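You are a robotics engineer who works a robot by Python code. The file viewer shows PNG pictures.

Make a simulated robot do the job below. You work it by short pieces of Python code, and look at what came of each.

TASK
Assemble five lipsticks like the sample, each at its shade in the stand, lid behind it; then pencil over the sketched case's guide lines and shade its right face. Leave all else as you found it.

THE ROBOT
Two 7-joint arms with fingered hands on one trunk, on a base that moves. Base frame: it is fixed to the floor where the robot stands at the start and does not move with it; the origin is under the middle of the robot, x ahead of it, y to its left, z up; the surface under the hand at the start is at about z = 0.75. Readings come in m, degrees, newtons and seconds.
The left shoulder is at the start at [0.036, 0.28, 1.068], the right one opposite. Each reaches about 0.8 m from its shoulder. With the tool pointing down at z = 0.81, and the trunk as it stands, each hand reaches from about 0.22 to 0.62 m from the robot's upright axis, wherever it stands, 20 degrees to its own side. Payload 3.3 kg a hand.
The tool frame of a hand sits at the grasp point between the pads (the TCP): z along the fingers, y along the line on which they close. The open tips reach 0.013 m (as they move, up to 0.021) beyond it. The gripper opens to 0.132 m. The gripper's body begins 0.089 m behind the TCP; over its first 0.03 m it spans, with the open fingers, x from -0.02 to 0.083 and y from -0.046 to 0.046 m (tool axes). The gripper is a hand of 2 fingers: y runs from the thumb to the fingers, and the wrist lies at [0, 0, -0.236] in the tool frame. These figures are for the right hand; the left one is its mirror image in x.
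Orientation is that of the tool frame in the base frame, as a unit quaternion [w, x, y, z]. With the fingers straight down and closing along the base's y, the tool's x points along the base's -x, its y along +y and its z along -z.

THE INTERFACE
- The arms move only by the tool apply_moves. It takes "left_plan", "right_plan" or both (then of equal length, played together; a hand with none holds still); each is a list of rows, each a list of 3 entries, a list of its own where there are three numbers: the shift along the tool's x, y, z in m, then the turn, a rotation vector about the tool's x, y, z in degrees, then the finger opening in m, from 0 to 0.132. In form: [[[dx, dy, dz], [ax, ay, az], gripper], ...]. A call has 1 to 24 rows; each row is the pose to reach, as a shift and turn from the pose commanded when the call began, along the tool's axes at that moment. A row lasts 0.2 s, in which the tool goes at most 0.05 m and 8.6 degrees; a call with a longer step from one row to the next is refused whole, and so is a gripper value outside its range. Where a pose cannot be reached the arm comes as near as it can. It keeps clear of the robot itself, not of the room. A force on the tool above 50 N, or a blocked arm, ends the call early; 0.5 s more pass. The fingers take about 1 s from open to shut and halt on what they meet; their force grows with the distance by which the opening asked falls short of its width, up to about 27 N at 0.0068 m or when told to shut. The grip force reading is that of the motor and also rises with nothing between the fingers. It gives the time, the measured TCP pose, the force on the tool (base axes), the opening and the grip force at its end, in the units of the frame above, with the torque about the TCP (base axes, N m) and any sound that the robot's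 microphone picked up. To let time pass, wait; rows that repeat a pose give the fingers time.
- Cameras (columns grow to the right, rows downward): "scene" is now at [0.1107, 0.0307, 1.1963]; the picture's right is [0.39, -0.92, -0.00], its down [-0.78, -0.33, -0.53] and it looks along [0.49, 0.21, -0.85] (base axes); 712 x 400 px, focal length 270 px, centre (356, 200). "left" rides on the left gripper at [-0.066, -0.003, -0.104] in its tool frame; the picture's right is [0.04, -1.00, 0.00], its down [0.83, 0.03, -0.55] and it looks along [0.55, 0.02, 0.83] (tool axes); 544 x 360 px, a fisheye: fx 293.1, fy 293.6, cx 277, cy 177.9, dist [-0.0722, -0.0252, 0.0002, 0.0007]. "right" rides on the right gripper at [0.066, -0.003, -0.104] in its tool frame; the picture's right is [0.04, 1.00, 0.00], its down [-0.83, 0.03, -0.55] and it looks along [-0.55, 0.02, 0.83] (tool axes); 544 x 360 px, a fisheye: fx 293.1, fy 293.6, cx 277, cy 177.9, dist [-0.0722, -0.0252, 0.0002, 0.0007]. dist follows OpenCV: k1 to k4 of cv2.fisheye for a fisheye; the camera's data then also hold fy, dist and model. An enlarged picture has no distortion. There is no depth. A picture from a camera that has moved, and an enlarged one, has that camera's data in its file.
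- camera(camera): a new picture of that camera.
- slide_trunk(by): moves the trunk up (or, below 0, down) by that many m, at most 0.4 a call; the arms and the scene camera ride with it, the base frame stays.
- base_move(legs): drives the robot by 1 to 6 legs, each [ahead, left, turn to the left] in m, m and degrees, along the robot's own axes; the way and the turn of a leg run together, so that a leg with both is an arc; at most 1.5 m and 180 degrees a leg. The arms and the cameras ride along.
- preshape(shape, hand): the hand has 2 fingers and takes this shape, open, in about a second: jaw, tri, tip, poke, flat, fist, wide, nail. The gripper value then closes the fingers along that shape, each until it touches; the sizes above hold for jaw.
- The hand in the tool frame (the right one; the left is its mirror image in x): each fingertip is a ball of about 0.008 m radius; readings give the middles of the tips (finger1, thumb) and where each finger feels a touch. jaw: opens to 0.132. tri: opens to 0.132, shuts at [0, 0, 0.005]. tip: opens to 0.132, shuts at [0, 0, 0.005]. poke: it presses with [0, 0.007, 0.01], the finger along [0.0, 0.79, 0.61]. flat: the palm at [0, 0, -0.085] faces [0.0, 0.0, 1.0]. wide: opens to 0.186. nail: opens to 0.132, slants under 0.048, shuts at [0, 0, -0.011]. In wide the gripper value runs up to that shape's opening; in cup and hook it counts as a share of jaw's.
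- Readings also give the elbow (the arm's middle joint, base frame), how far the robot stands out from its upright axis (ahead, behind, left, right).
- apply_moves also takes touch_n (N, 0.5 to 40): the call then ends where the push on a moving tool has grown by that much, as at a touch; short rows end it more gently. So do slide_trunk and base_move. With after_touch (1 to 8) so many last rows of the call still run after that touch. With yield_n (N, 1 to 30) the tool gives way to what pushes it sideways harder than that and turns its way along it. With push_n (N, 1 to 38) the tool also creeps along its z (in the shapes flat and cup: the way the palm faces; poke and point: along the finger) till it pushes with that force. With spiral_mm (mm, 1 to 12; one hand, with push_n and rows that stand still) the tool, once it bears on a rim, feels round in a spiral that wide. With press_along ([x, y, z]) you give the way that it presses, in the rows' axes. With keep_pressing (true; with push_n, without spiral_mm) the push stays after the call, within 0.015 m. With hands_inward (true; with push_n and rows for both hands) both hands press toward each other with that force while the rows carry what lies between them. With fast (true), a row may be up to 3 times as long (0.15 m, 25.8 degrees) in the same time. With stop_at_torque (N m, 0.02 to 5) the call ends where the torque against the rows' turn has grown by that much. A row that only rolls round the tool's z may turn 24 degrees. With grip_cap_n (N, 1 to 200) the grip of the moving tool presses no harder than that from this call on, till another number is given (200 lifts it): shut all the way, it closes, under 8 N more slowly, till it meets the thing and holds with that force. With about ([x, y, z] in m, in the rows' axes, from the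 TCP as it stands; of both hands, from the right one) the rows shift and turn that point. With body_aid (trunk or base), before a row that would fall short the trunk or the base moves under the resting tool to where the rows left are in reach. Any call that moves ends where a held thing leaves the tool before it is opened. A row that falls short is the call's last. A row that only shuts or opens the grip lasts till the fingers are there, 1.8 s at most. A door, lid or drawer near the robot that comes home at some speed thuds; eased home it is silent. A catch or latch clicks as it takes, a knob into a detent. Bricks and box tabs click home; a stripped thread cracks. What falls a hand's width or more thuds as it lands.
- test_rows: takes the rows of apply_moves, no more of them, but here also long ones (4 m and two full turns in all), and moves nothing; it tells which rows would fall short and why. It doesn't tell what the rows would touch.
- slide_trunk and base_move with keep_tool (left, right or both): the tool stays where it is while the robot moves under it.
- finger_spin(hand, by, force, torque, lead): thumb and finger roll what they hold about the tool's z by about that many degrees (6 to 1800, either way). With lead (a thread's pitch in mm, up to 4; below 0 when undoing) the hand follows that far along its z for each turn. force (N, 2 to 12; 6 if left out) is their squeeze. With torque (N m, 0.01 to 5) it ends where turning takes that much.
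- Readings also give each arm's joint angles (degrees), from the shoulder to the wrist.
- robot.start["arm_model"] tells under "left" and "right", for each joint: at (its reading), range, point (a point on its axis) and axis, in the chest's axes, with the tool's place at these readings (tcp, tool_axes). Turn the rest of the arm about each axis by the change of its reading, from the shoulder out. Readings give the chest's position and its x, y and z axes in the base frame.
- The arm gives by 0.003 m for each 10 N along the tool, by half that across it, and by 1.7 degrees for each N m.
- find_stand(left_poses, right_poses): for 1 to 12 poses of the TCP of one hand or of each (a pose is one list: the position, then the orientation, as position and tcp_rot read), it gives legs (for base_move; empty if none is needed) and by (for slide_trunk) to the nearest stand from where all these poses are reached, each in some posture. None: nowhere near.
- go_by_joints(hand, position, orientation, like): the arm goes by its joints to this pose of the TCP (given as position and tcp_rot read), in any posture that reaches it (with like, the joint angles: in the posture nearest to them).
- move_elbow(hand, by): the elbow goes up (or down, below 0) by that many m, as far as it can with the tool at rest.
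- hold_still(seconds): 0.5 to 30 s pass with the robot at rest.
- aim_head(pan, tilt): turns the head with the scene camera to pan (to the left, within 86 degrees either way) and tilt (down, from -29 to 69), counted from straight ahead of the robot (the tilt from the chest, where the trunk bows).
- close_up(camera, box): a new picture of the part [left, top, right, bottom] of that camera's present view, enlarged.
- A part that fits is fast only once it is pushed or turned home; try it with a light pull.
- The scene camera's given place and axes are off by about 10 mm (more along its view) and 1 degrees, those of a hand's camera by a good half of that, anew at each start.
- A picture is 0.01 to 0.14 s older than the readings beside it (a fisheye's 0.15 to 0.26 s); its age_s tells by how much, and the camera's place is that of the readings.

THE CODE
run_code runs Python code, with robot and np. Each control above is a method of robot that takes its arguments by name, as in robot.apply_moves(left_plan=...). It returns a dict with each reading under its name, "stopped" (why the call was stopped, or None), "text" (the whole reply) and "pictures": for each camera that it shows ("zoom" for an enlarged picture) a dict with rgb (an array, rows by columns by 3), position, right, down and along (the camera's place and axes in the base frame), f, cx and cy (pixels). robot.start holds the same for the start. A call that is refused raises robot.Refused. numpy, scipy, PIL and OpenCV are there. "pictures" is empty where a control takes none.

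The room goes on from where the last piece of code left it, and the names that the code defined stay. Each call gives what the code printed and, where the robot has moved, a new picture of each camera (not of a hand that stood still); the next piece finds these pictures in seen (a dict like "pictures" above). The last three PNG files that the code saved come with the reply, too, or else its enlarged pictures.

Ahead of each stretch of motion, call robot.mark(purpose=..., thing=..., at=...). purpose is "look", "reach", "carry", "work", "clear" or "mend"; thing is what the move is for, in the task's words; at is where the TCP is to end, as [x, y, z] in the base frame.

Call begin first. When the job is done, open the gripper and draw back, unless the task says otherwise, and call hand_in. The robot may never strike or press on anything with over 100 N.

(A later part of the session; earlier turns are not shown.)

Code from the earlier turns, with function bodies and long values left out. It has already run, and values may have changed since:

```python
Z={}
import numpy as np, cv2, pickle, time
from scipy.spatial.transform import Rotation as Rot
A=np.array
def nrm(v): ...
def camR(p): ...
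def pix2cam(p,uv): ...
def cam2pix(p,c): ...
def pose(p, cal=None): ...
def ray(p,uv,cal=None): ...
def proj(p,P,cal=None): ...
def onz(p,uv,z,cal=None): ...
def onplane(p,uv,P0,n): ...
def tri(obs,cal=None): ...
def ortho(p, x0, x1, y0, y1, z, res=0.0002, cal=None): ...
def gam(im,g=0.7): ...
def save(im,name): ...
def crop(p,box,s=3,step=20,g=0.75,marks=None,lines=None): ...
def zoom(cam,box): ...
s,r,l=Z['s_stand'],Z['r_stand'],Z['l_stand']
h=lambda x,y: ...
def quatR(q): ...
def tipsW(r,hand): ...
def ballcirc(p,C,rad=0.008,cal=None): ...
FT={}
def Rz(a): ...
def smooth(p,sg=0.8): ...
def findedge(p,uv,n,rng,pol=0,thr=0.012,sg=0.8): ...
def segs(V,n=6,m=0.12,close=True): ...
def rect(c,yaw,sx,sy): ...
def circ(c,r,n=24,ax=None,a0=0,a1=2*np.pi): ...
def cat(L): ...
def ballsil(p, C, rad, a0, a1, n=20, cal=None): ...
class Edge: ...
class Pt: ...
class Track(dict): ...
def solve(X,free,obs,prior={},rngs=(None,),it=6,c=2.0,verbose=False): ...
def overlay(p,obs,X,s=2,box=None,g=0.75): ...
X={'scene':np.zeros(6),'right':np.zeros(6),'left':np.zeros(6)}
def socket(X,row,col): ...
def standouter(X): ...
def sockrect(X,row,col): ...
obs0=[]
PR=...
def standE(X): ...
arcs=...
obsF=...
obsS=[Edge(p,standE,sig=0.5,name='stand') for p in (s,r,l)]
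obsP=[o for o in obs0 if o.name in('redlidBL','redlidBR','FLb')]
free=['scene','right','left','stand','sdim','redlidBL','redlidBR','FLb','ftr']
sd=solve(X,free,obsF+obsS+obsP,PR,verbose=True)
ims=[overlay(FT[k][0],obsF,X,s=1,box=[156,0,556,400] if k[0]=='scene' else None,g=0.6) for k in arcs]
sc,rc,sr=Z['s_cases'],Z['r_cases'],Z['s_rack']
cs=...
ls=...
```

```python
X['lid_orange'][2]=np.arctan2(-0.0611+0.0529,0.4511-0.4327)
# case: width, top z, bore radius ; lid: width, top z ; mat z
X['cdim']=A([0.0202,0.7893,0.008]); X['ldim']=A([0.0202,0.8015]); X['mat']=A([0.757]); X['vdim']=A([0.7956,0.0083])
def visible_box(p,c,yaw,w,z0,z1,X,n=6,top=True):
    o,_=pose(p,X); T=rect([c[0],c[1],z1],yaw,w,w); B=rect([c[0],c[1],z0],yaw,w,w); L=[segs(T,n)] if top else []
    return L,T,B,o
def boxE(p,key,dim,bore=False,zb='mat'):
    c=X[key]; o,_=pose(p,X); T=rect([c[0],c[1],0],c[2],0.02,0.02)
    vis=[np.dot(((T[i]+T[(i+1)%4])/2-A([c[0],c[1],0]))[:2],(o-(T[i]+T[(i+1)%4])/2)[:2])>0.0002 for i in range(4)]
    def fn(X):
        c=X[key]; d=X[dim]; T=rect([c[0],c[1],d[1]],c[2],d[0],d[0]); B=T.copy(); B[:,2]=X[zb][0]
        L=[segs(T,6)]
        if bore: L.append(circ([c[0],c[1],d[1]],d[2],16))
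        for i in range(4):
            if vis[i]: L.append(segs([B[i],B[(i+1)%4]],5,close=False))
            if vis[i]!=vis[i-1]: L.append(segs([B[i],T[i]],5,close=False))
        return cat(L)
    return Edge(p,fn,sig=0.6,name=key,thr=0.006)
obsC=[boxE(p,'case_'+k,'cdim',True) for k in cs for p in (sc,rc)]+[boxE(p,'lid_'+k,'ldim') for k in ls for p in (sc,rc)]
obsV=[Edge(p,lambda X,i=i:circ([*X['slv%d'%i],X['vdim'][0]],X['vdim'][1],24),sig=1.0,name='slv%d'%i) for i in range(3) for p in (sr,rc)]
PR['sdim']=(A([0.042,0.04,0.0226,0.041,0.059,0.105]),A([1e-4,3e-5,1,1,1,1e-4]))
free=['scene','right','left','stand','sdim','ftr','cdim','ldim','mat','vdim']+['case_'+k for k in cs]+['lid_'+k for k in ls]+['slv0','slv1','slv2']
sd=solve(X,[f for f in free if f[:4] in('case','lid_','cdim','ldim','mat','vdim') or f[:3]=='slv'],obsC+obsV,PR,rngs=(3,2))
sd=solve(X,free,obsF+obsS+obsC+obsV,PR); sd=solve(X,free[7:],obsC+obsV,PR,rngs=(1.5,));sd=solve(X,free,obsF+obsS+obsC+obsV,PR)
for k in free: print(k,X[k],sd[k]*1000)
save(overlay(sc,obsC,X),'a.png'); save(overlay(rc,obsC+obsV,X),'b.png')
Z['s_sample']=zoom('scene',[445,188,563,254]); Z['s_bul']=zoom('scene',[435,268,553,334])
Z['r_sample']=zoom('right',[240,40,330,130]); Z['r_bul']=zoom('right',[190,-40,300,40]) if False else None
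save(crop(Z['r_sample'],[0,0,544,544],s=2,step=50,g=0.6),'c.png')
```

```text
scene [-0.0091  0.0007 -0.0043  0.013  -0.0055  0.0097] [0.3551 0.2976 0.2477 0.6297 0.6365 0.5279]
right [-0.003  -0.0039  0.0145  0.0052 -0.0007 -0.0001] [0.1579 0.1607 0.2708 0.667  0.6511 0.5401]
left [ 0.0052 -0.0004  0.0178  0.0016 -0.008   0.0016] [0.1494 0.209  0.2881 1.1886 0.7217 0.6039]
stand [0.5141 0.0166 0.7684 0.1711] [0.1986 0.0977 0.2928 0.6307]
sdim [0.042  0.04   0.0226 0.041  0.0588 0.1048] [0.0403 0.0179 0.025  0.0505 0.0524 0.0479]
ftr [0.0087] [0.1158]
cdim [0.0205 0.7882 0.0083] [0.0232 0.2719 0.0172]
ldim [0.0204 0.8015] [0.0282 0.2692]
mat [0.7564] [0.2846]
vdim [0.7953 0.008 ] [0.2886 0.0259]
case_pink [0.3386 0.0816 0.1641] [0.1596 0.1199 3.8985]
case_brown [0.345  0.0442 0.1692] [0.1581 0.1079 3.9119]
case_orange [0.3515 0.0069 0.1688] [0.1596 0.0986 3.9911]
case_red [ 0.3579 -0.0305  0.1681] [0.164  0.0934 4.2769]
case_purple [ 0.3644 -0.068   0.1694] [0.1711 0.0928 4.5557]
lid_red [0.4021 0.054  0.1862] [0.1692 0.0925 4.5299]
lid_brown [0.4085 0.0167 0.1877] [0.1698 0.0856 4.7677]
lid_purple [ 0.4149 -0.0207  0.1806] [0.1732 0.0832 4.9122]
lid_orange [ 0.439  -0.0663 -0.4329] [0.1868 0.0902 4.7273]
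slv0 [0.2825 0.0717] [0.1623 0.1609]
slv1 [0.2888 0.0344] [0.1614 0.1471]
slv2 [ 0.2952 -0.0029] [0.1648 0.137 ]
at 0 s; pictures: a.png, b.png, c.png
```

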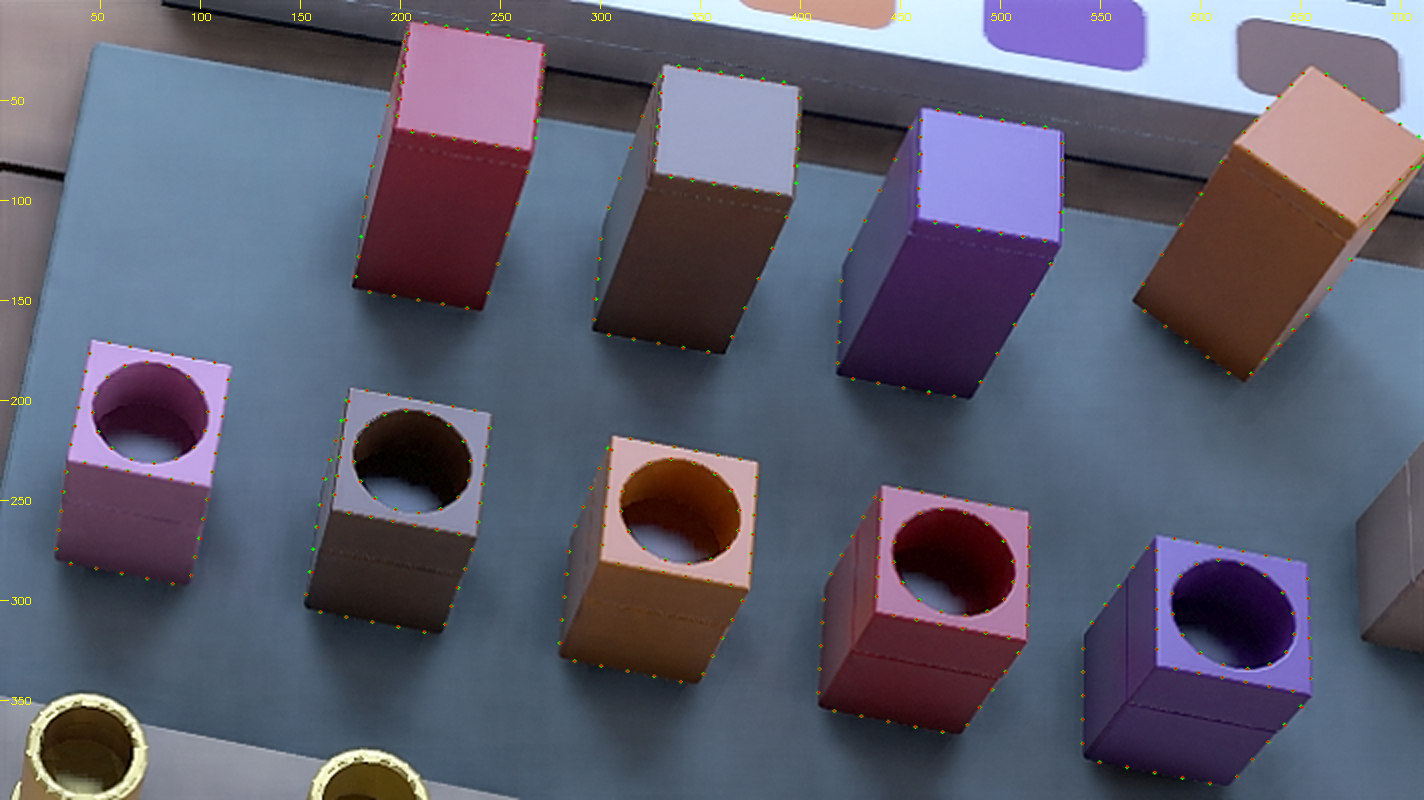

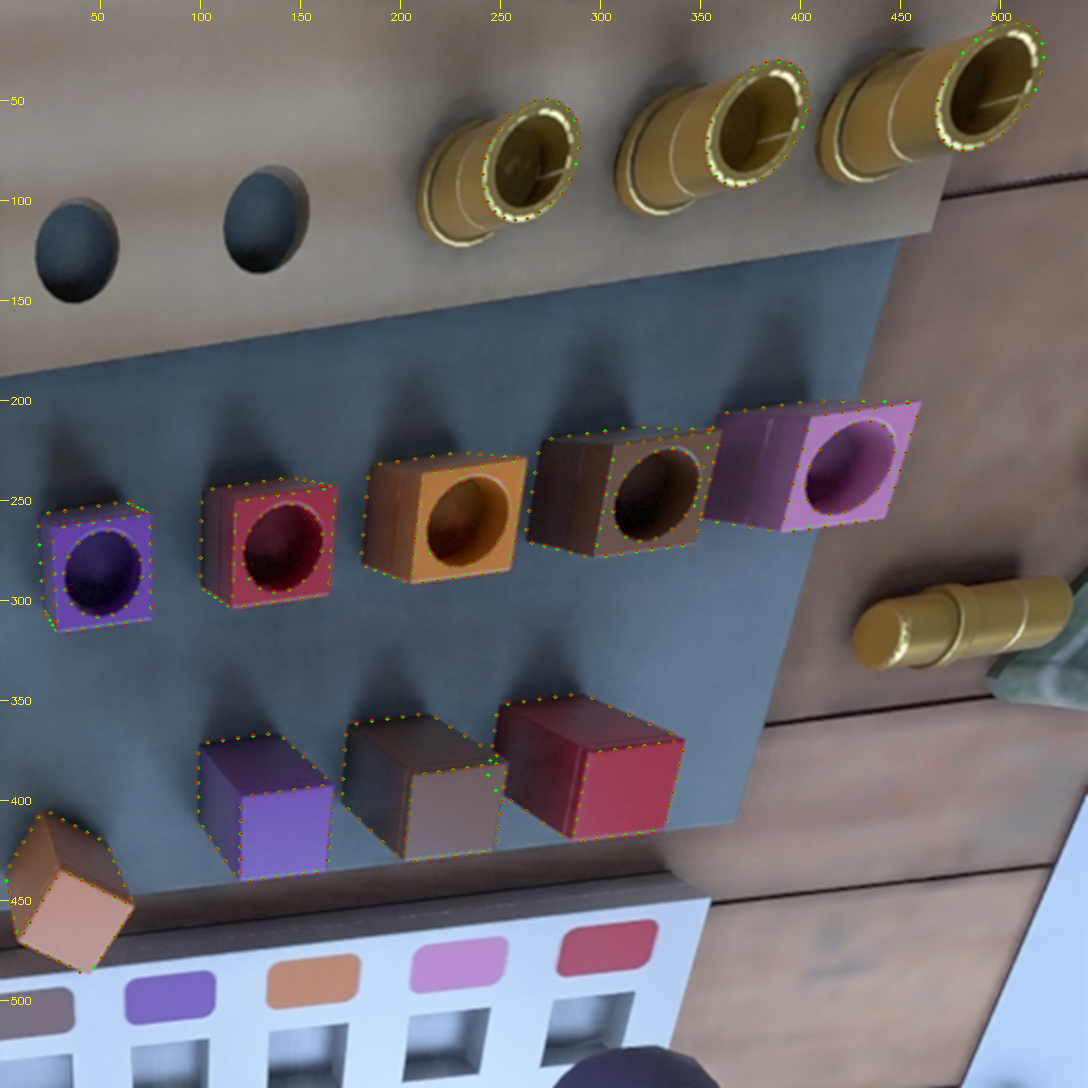

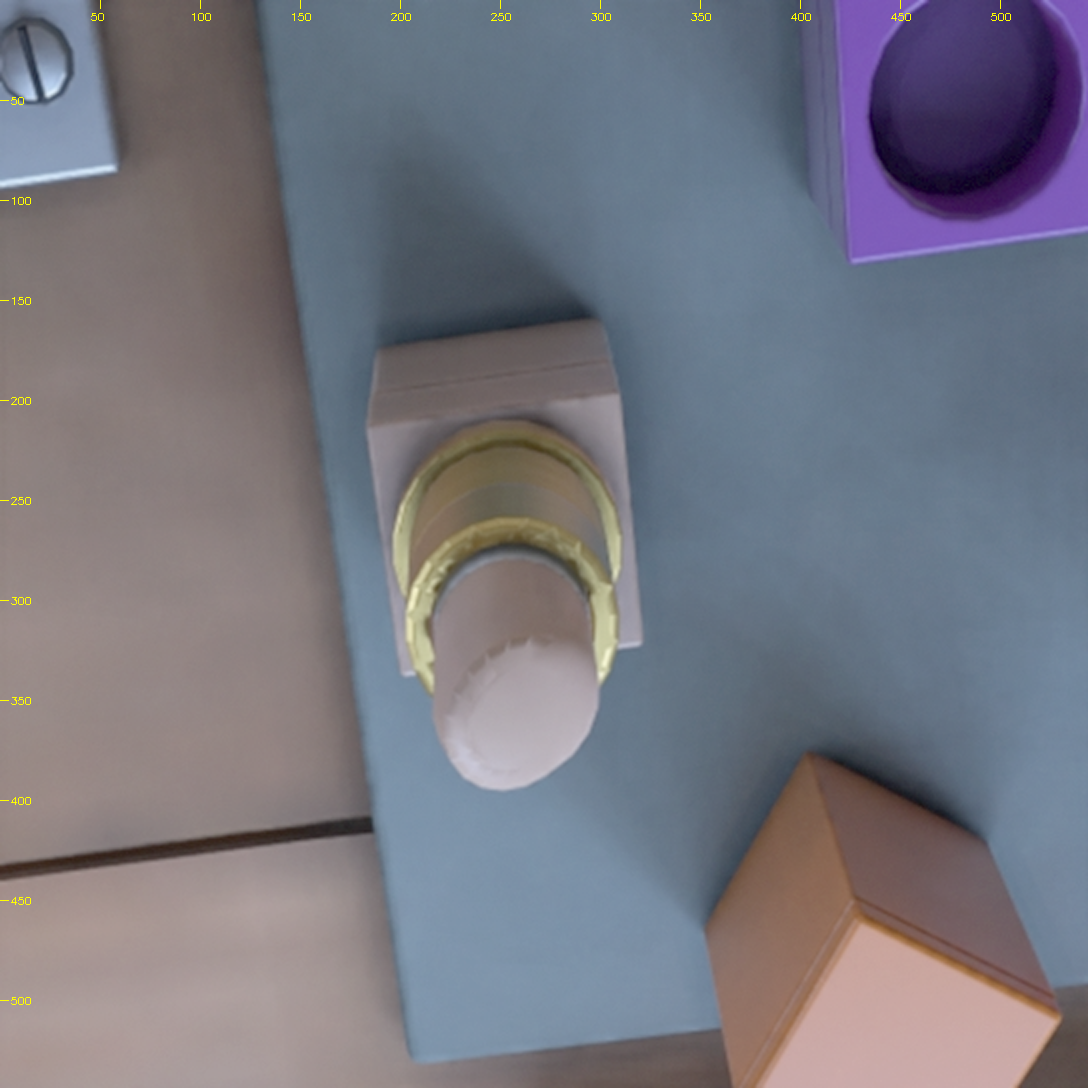

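```python
save(crop(Z['s_sample'],[200,0,560,400],s=3,step=50,g=0.55),'a.png')
save(crop(Z['s_bul'],[150,50,600,400],s=3,step=50,g=0.55),'b.png')
Z['l_bul']=zoom('left',[375,160,465,240])
save(crop(Z['l_bul'],[0,0,544,544],s=2,step=50,g=0.8),'c.png')
```

```text
at 0 s; pictures: a.png, b.png, c.png
```

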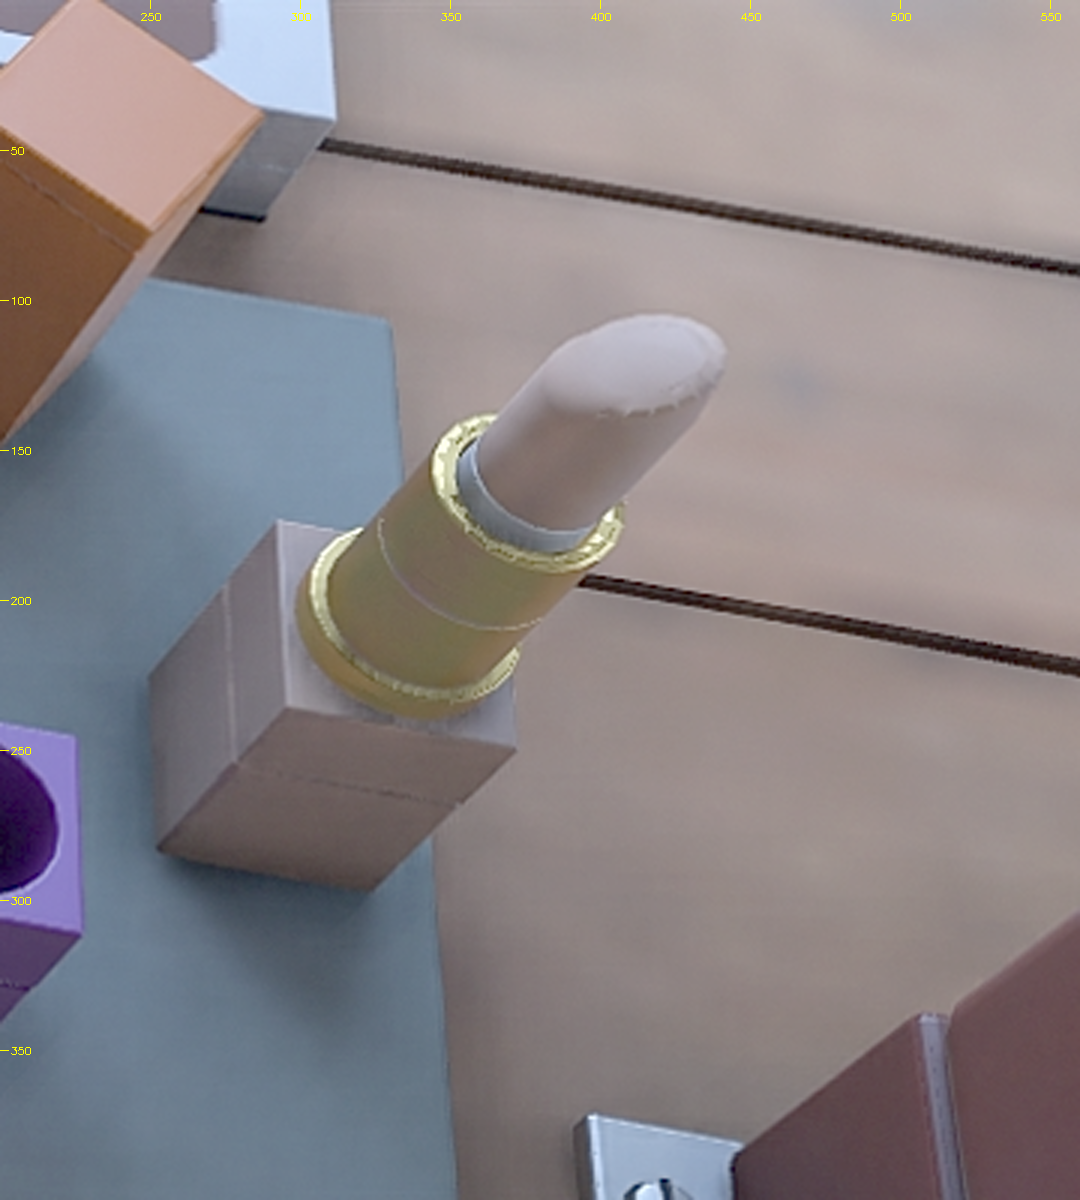

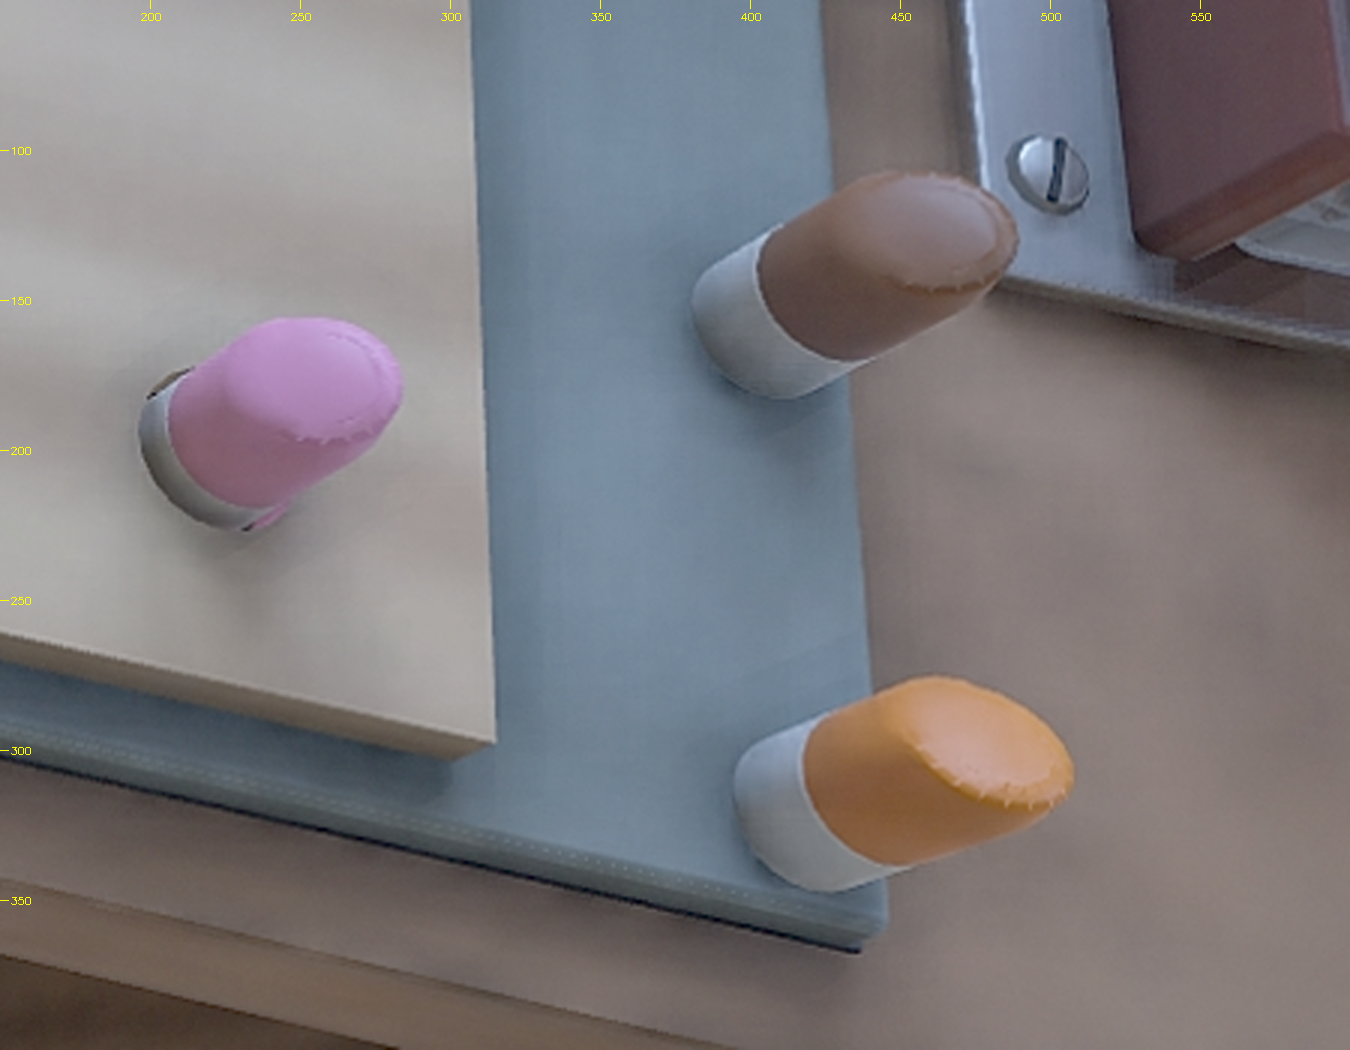

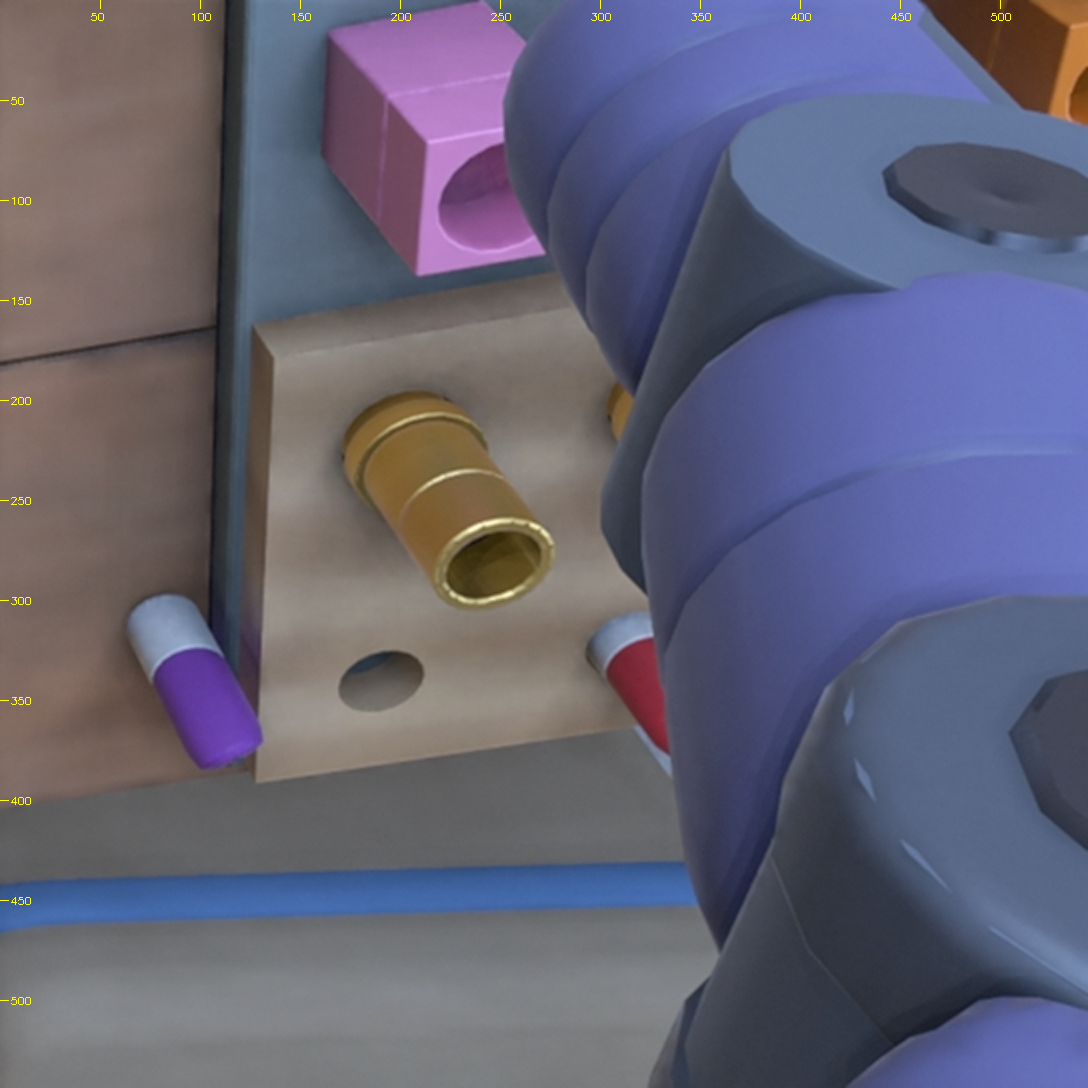

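```python
ss,rs,sb,lb=Z['s_sample'],Z['r_sample'],Z['s_bul'],Z['l_bul']
c3=lambda x,y,x0,y0:(x/3+x0,y/3+y0)
print('sample corners',tri([(ss,c3(286,709,200,0)),(rs,h(619,392))]),tri([(ss,c3(517,747,200,0)),(rs,h(369,428))]),tri([(ss,c3(278,520,200,0)),(rs,h(642,644))]))
P,e=tri([(ss,c3(528,494,200,0)),(rs,h(512,627))]); print('sample sleeve top',P,e)
print('sample tip',tri([(ss,c3(715,345,200,0)),(rs,h(470,770))]))
print('purple bullet bottom',onz(sr,h(156,497),0.7495), tri([(sr,h(156,497)),(lb,h(168,622))]))
print('bul holes',onz(sr,[h(358,541),h(641,604),h(931,666),h(1228,731)],0.7655))
print('brown/orange bottom',onz(sb,[c3(770,324,150,50),c3(812,811,150,50)],0.7564))
Z['s_lys']=zoom('scene',[300,165,418,231]); Z['l_lys']=zoom('left',[330,90,410,170]); Z['s_far']=zoom('scene',[350,85,468,151])
save(crop(Z['s_lys'],[200,100,480,300],s=4,step=20,g=0.7),'a.png')
save(crop(Z['l_lys'],[0,0,544,544],s=2,step=50,g=0.8),'b.png')
save(crop(Z['s_far'],[150,0,500,400],s=3,step=20,g=0.7),'c.png')
```

```text
sample corners (array([ 0.3866, -0.0941,  0.7881]), [0.03, 0.03]) (array([ 0.3902, -0.1144,  0.7885]), [0.07, 0.07]) (array([ 0.4068, -0.0907,  0.7887]), [0.03, 0.03])
sample sleeve top [ 0.3984 -0.1027  0.8153] [0.1, 0.1]
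sample tip (array([ 0.4009, -0.1063,  0.8404]), [0.78, 0.78])
purple bullet bottom [0.2329 0.0926 0.7495] (array([0.2332, 0.0922, 0.7493]), [0.51, 0.51])
bul holes [[ 0.233   0.0635  0.7655]
 [ 0.2393  0.0261  0.7655]
 [ 0.2459 -0.0112  0.7655]
 [ 0.2523 -0.0486  0.7655]]
brown/orange bottom [[ 0.2909 -0.1315  0.7564]
 [ 0.2513 -0.139   0.7564]]
at 0 s; pictures: a.png, b.png, c.png
```

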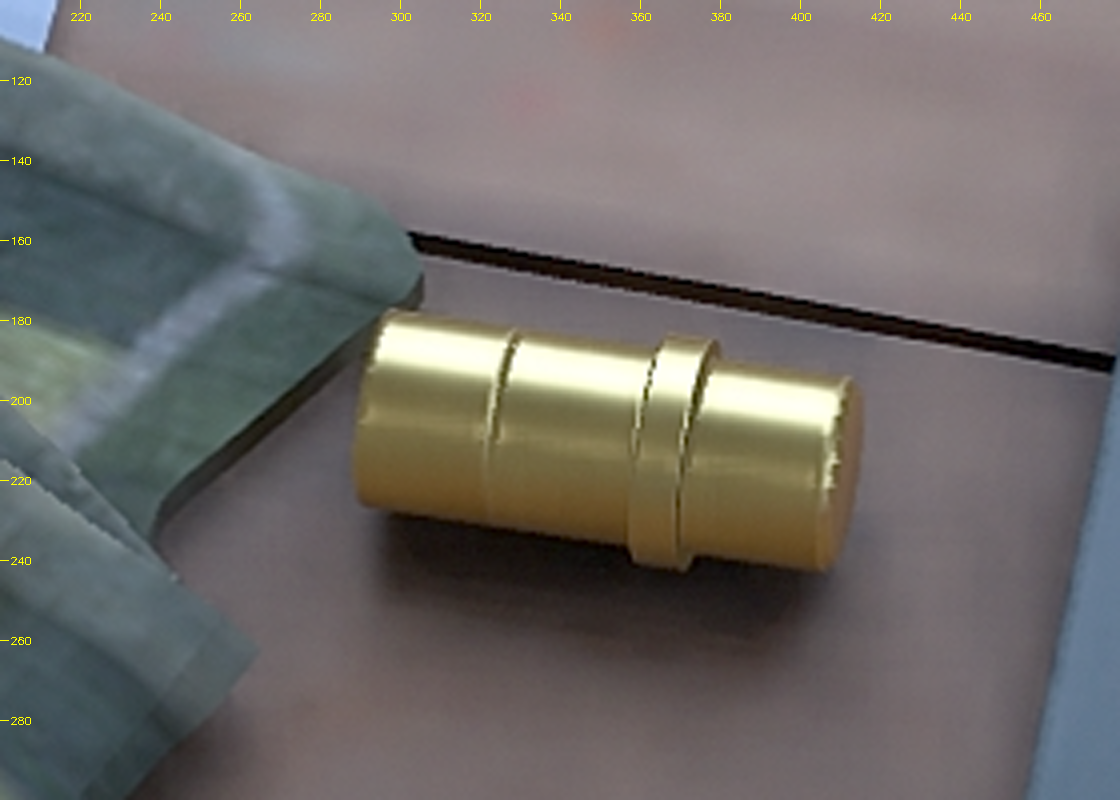

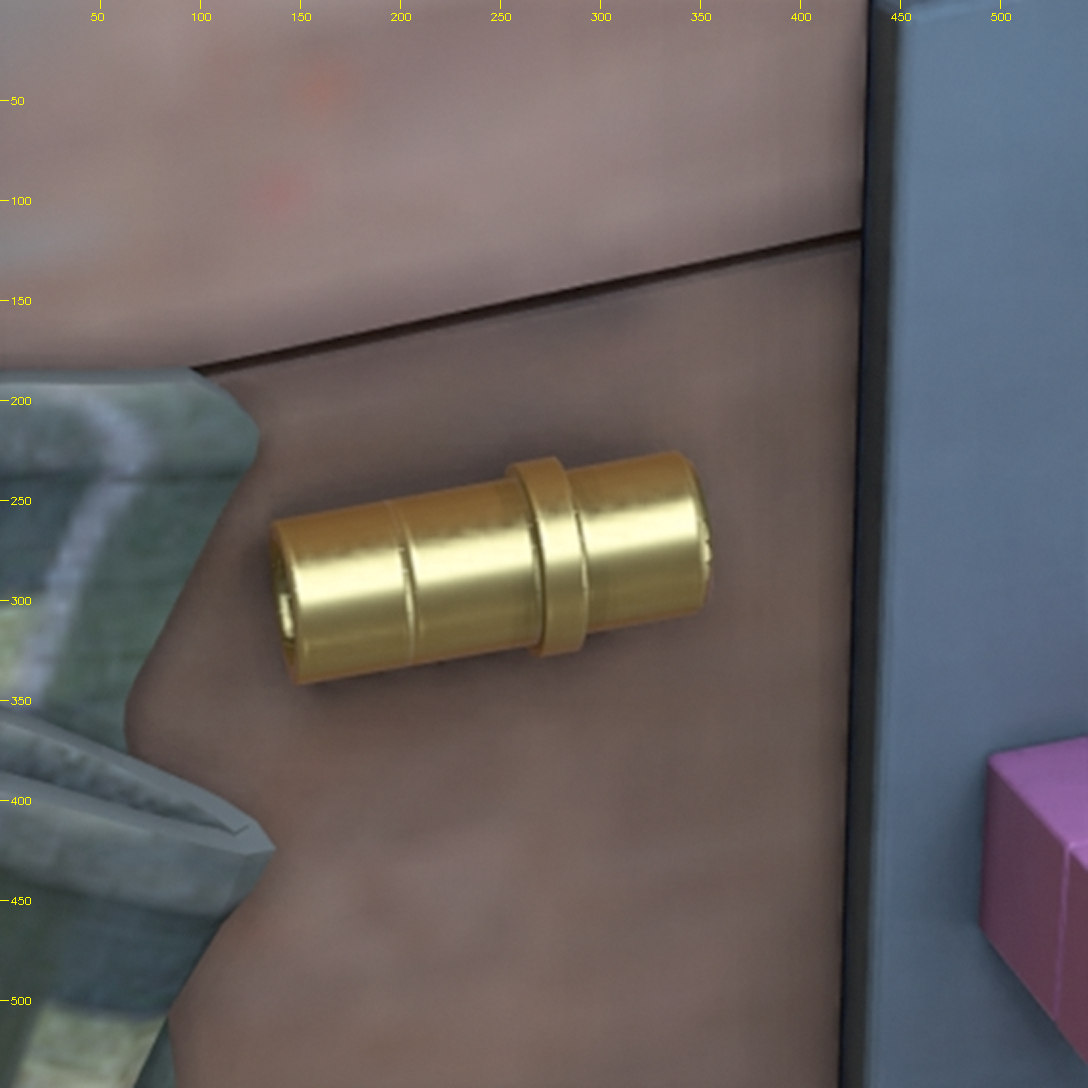

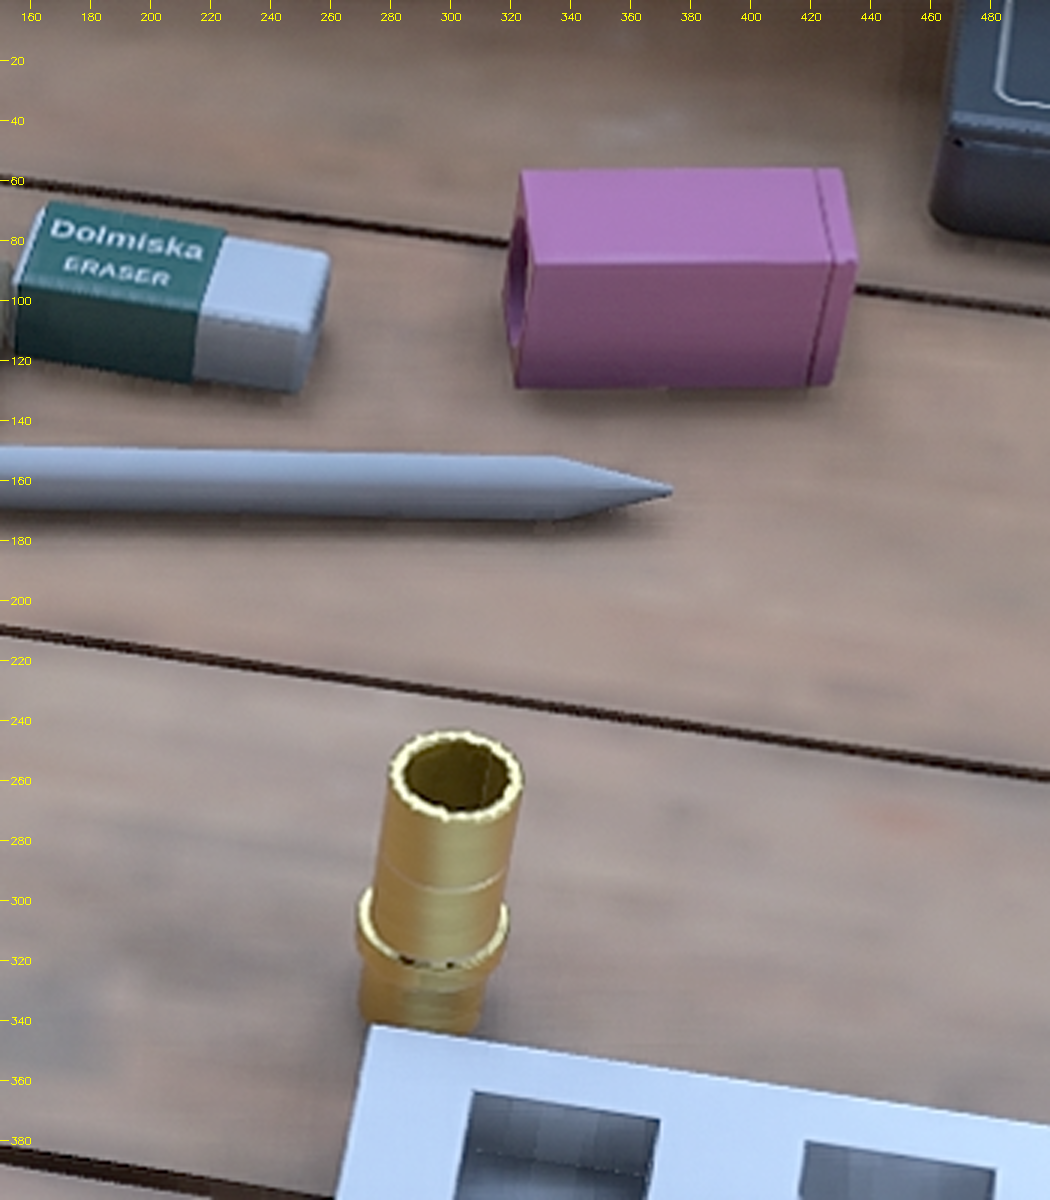

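```python
sy,ly,sf=Z['s_lys'],Z['l_lys'],Z['s_far']
c4=lambda x,y,x0,y0:(x/4+x0,y/4+y0)
a=tri([(sy,c4(372,408,200,100)),(ly,h(287,602))]); b=tri([(sy,c4(838,474,200,100)),(ly,h(688,532))]); print('lying sleeve',a,b,np.linalg.norm(a[0]-b[0]))
print('standing sleeve top',tri([(sf,c3(456,776,150,0)),(l,h(182,639))]))
print('pink lid top corners',onz(sf,[c3(521,170,150,0),c3(841,168,150,0),c3(857,261,150,0),c3(531,265,150,0)],0.7700),'bottom',onz(sf,[c3(515,387,150,0),c3(832,386,150,0)],0.7495))
print('stump',onz(sf,[c3(0,478,150,0),c3(555,488,150,0),c3(674,490,150,0)],0.754))
Z['l_sk']=zoom('left',[150,85,240,170]); Z['s_sk']=zoom('scene',[225,133,343,199]); Z['l_pen']=zoom('left',[185,90,275,170])
save(crop(Z['l_sk'],[0,0,544,544],s=2,step=50,g=1.5),'a.png')
save(crop(Z['s_sk'],[150,0,600,400],s=3,step=20,g=1.0),'b.png')
save(crop(Z['l_pen'],[0,0,544,544],s=2,step=50,g=0.9),'c.png')
```

```text
lying sleeve (array([0.3667, 0.1664, 0.7565]), [0.48, 0.48]) (array([0.3735, 0.1288, 0.7587]), [0.19, 0.19]) 0.038325625545318404
standing sleeve top (array([0.5614, 0.1261, 0.7874]), [0.11, 0.11])
pink lid top corners [[0.7012 0.158  0.77  ]
 [0.718  0.1165 0.77  ]
 [0.6989 0.1092 0.77  ]
 [0.6816 0.1506 0.77  ]] bottom [[0.6823 0.1502 0.7495]
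 [0.6989 0.1087 0.7495]]
stump [[0.6319 0.2093 0.754 ]
 [0.658  0.1377 0.754 ]
 [0.6636 0.1224 0.754 ]]
at 0 s; pictures: a.png, b.png, c.png
```

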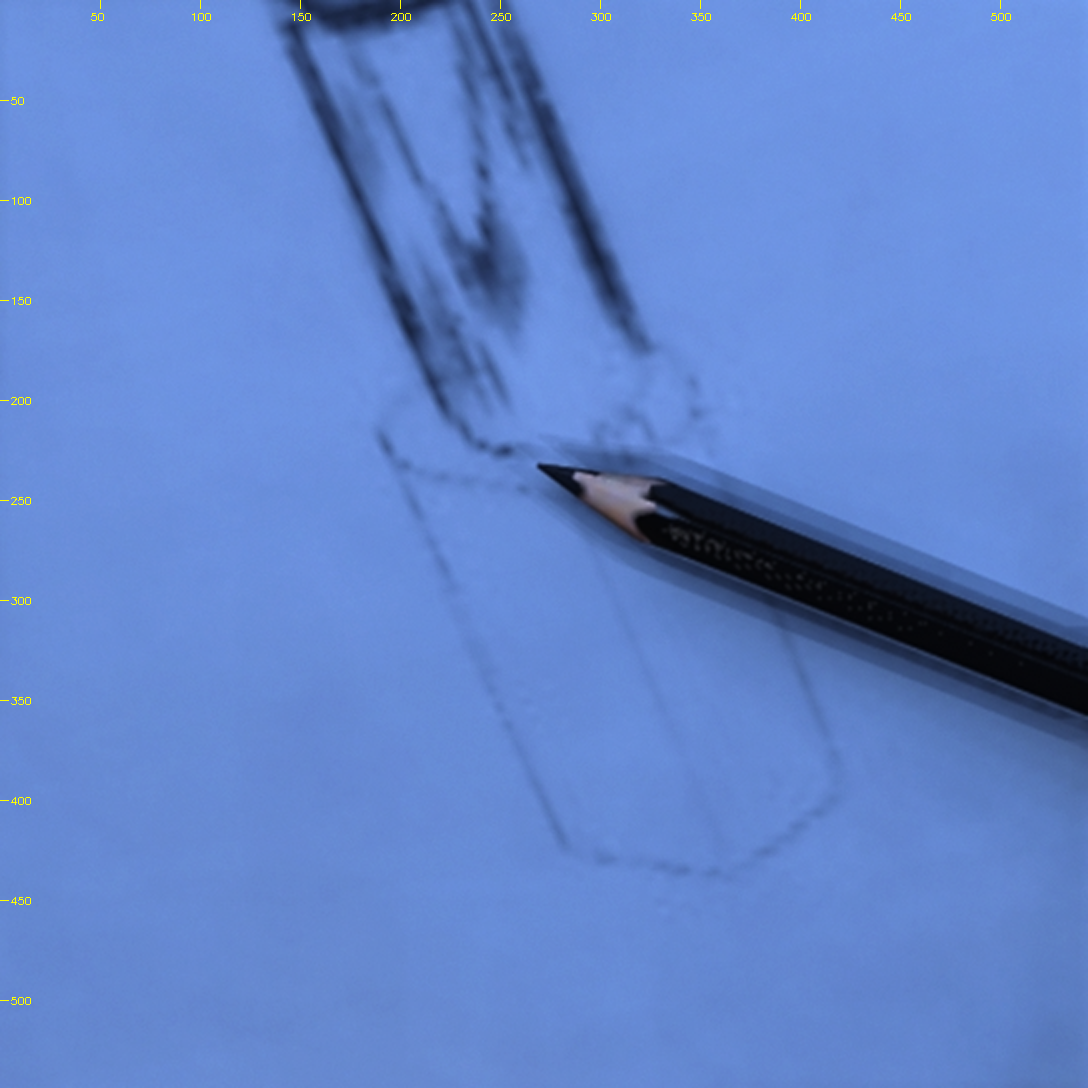

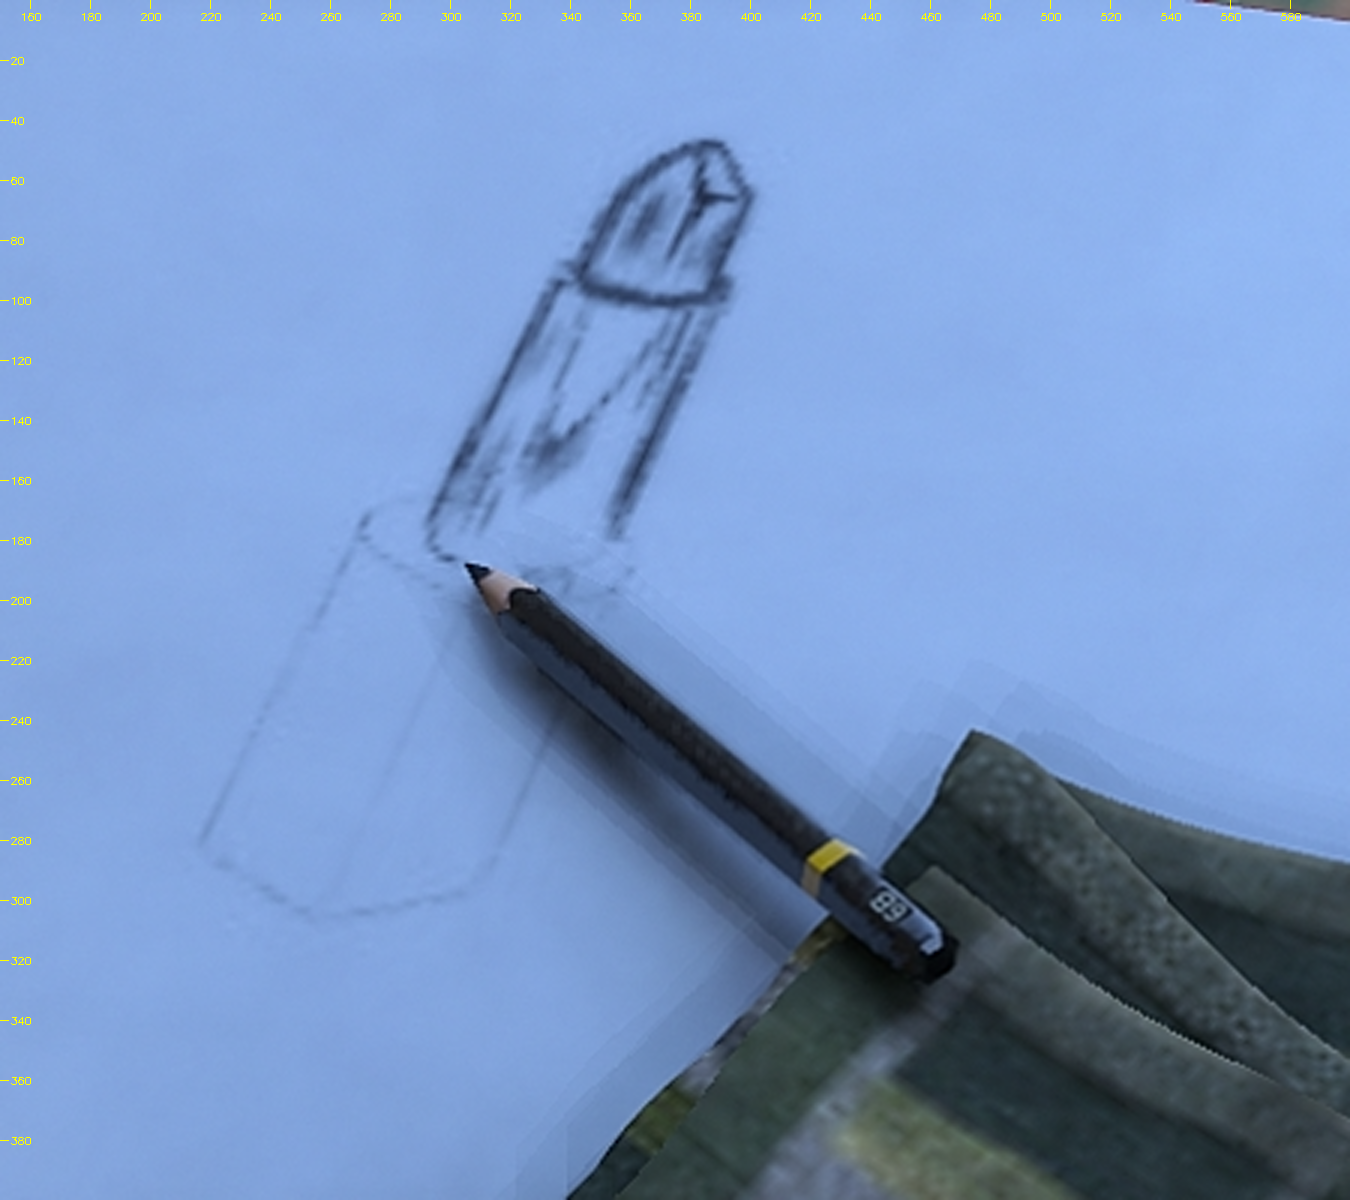

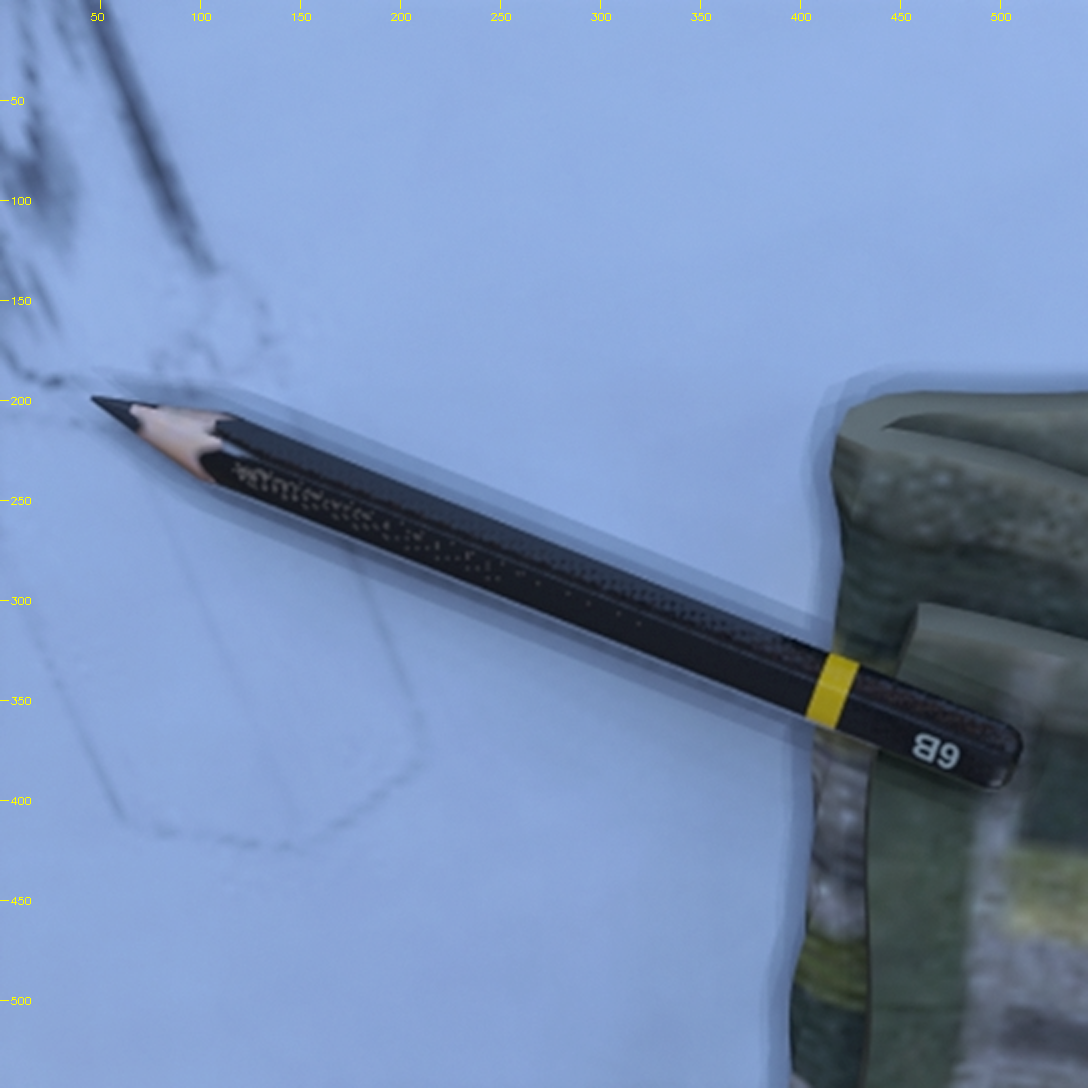

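```python
def toquat(R):
    q=Rot.from_matrix(R).as_quat(); return [float(q[3]),float(q[0]),float(q[1]),float(q[2])]
R0=np.diag([-1.,1,-1])
def down(yaw_deg): return Rz(np.radians(yaw_deg))@R0
def frame(z,y):
    z=nrm(z); y=nrm(A(y)-z*np.dot(y,z)); return np.stack([np.cross(y,z),y,z],1)
def ps(P,R): return [float(v) for v in P]+toquat(R)
def fs(left=None,right=None):
    kw={}
    if left: kw['left_poses']=[ps(*a) for a in left]
    if right: kw['right_poses']=[ps(*a) for a in right]
    r=robot.find_stand(**kw); return r['text'] if r else None
yawS=np.degrees(X['stand'][3])
for sg in (90,-90):
    print('yaw',sg)
    for nm,P in [('sock00',socket(X,0,0)+[0,0,0.012]),('sock14',socket(X,1,4)+[0,0,0.03]),('sock10',socket(X,1,0)+[0,0,0.03]),('slv far',[0.5614,0.1261,0.78]),('bul purple',[0.233,0.092,0.772]),('bul red',[0.239,0.026,0.779]),('bul or',[0.251,-0.139,0.779])]:
        print(' ',nm,'R:',fs(right=[(P,down(yawS+sg))]),'| L:',fs(left=[(P,down(yawS+sg))]))
ax=nrm([-0.375,0.927,0]); side=np.cross(ax,[0,0,1])
for lean in (-60,-45,-30,30,45,60):
    for sg in (1,-1):
        z=-(np.sin(np.radians(lean))*ax+np.cos(np.radians(lean))*A([0,0,1])); R=frame(z,sg*side)
        print('lid',lean,sg,'toolx',R[:,0],'R:',fs(right=[([0.705,0.122,0.765],R)]),'| L:',fs(left=[([0.705,0.122,0.765],R)]))
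p=zoom('left',[250,190,500,360]); save(crop(p,[0,0,544,544],s=2,step=50,g=0.7),'a.png')
p=zoom('scene',[0,150,712,400]); save(crop(p,[0,0,712,400],s=2,step=50,g=0.6),'b.png')
```

```text
yaw 90
  sock00 R: legs: [[0.0, 0.0, 30.0]]
by: 0.0 | L: legs: [[0.0, 0.0, -15.0]]
by: 0.0
  sock14 R: legs: [[0.0, 0.0, 30.0]]
by: 0.0 | L: legs: [[0.0, -0.075, 0.0], [0.0, 0.0, -30.0]]
by: 0.0
  sock10 R: legs: [[0.0, 0.075, 0.0], [0.0, 0.0, 30.0]]
by: 0.0 | L: legs: [[0.0, 0.0, -15.0]]
by: 0.0
  slv far R: legs: [[0.0, 0.15, 0.0], [0.0, 0.0, 30.0]]
by: 0.0 | L: legs: [[0.0, 0.0, -30.0]]
by: 0.0
  bul purple R: legs: [[-0.075, 0.075, 0.0]]
by: 0.0 | L: legs: []
by: 0.0
  bul red R: legs: []
by: -0.1 | L: legs: []
by: 0.0
  bul or R: legs: []
by: 0.0 | L: legs: [[-0.075, -0.15, 0.0]]
by: 0.0
yaw -90
  sock00 R: legs: [[0.0, 0.0, 30.0]]
by: 0.0 | L: legs: [[0.0, 0.0, -15.0]]
by: 0.0
  sock14 R: legs: [[0.0, 0.0, 30.0]]
by: 0.0 | L: legs: [[0.0, -0.075, 0.0], [0.0, 0.0, -30.0]]
by: 0.0
  sock10 R: legs: [[0.0, 0.075, 0.0], [0.0, 0.0, 30.0]]
by: 0.0 | L: legs: [[0.0, 0.0, -15.0]]
by: 0.0
  slv far R: legs: [[0.0, 0.15, 0.0], [0.0, 0.0, 30.0]]
by: 0.0 | L: legs: [[0.0, 0.0, -30.0]]
by: 0.0
  bul purple R: legs: [[-0.075, 0.075, 0.0]]
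by: 0.1 | L: legs: []
by: 0.0
  bul red R: legs: [[-0.075, 0.0, 0.0]]
by: 0.1 | L: legs: []
by: 0.0
  bul or R: legs: []
by: 0.2 | L: legs: [[-0.075, -0.15, 0.0]]
by: 0.0
lid -60 1 toolx [-0.1875  0.4635  0.866 ] R: legs: [[0.0, -0.075, 0.0], [0.0, 0.0, 90.0]]
by: -0.1 | L: legs: [[0.0, 0.0, -90.0]]
by: -0.1
lid -60 -1 toolx [ 0.1875 -0.4635 -0.866 ] R: legs: [[0.0, -0.075, 0.0], [0.0, 0.0, 90.0]]
by: -0.1 | L: legs: [[0.0, 0.0, -90.0]]
by: -0.1
lid -45 1 toolx [-0.2652  0.6555  0.7071] R: legs: [[0.0, 0.0, 90.0]]
by: -0.1 | L: legs: [[0.0, 0.0, -90.0]]
by: -0.1
lid -45 -1 toolx [ 0.2652 -0.6555 -0.7071] R: legs: [[0.0, 0.0, 90.0]]
by: -0.1 | L: legs: [[0.0, 0.0, -90.0]]
by: -0.1
lid -30 1 toolx [-0.3248  0.8028  0.5   ] R: legs: [[0.0, 0.0, 90.0]]
by: -0.1 | L: legs: [[0.0, 0.0, -90.0]]
by: -0.1
lid -30 -1 toolx [ 0.3248 -0.8028 -0.5   ] R: legs: [[0.0, 0.0, 90.0]]
by: -0.1 | L: legs: [[0.0, 0.0, -90.0]]
by: -0.1
lid 30 1 toolx [-0.3248  0.8028 -0.5   ] R: legs: [[0.0, 0.15, 0.0], [0.0, 0.0, 60.0]]
by: 0.0 | L: legs: [[0.0, 0.0, -60.0]]
by: 0.0
lid 30 -1 toolx [ 0.3248 -0.8028  0.5   ] R: legs: [[0.0, 0.15, 0.0], [0.0, 0.0, 60.0]]
by: 0.0 | L: legs: [[0.0, 0.0, -60.0]]
by: 0.0
lid 45 1 toolx [-0.2652  0.6555 -0.7071] R: legs: [[0.0, 0.15, 0.0], [0.0, 0.0, 60.0]]
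by: -0.1 | L: legs: [[0.0, 0.0, -30.0]]
by: -0.1
lid 45 -1 toolx [ 0.2652 -0.6555  0.7071] R: legs: [[0.0, 0.15, 0.0], [0.0, 0.0, 60.0]]
by: -0.1 | L: legs: [[0.0, 0.0, -30.0]]
by: -0.1
lid 60 1 toolx [-0.1875  0.4635 -0.866 ] R: legs: [[0.0, 0.15, 0.0], [0.0, 0.0, 60.0]]
by: -0.1 | L: legs: [[0.075, 0.15, 0.0], [0.0, 0.0, -15.0]]
by: -0.1
lid 60 -1 toolx [ 0.1875 -0.4635  0.866 ] R: legs: [[0.0, 0.15, 0.0], [0.0, 0.0, 60.0]]
by: -0.1 | L: legs: [[0.075, 0.15, 0.0], [0.0, 0.0, -15.0]]
by: -0.1
at 0 s; pictures: scene, a.png, b.png
```

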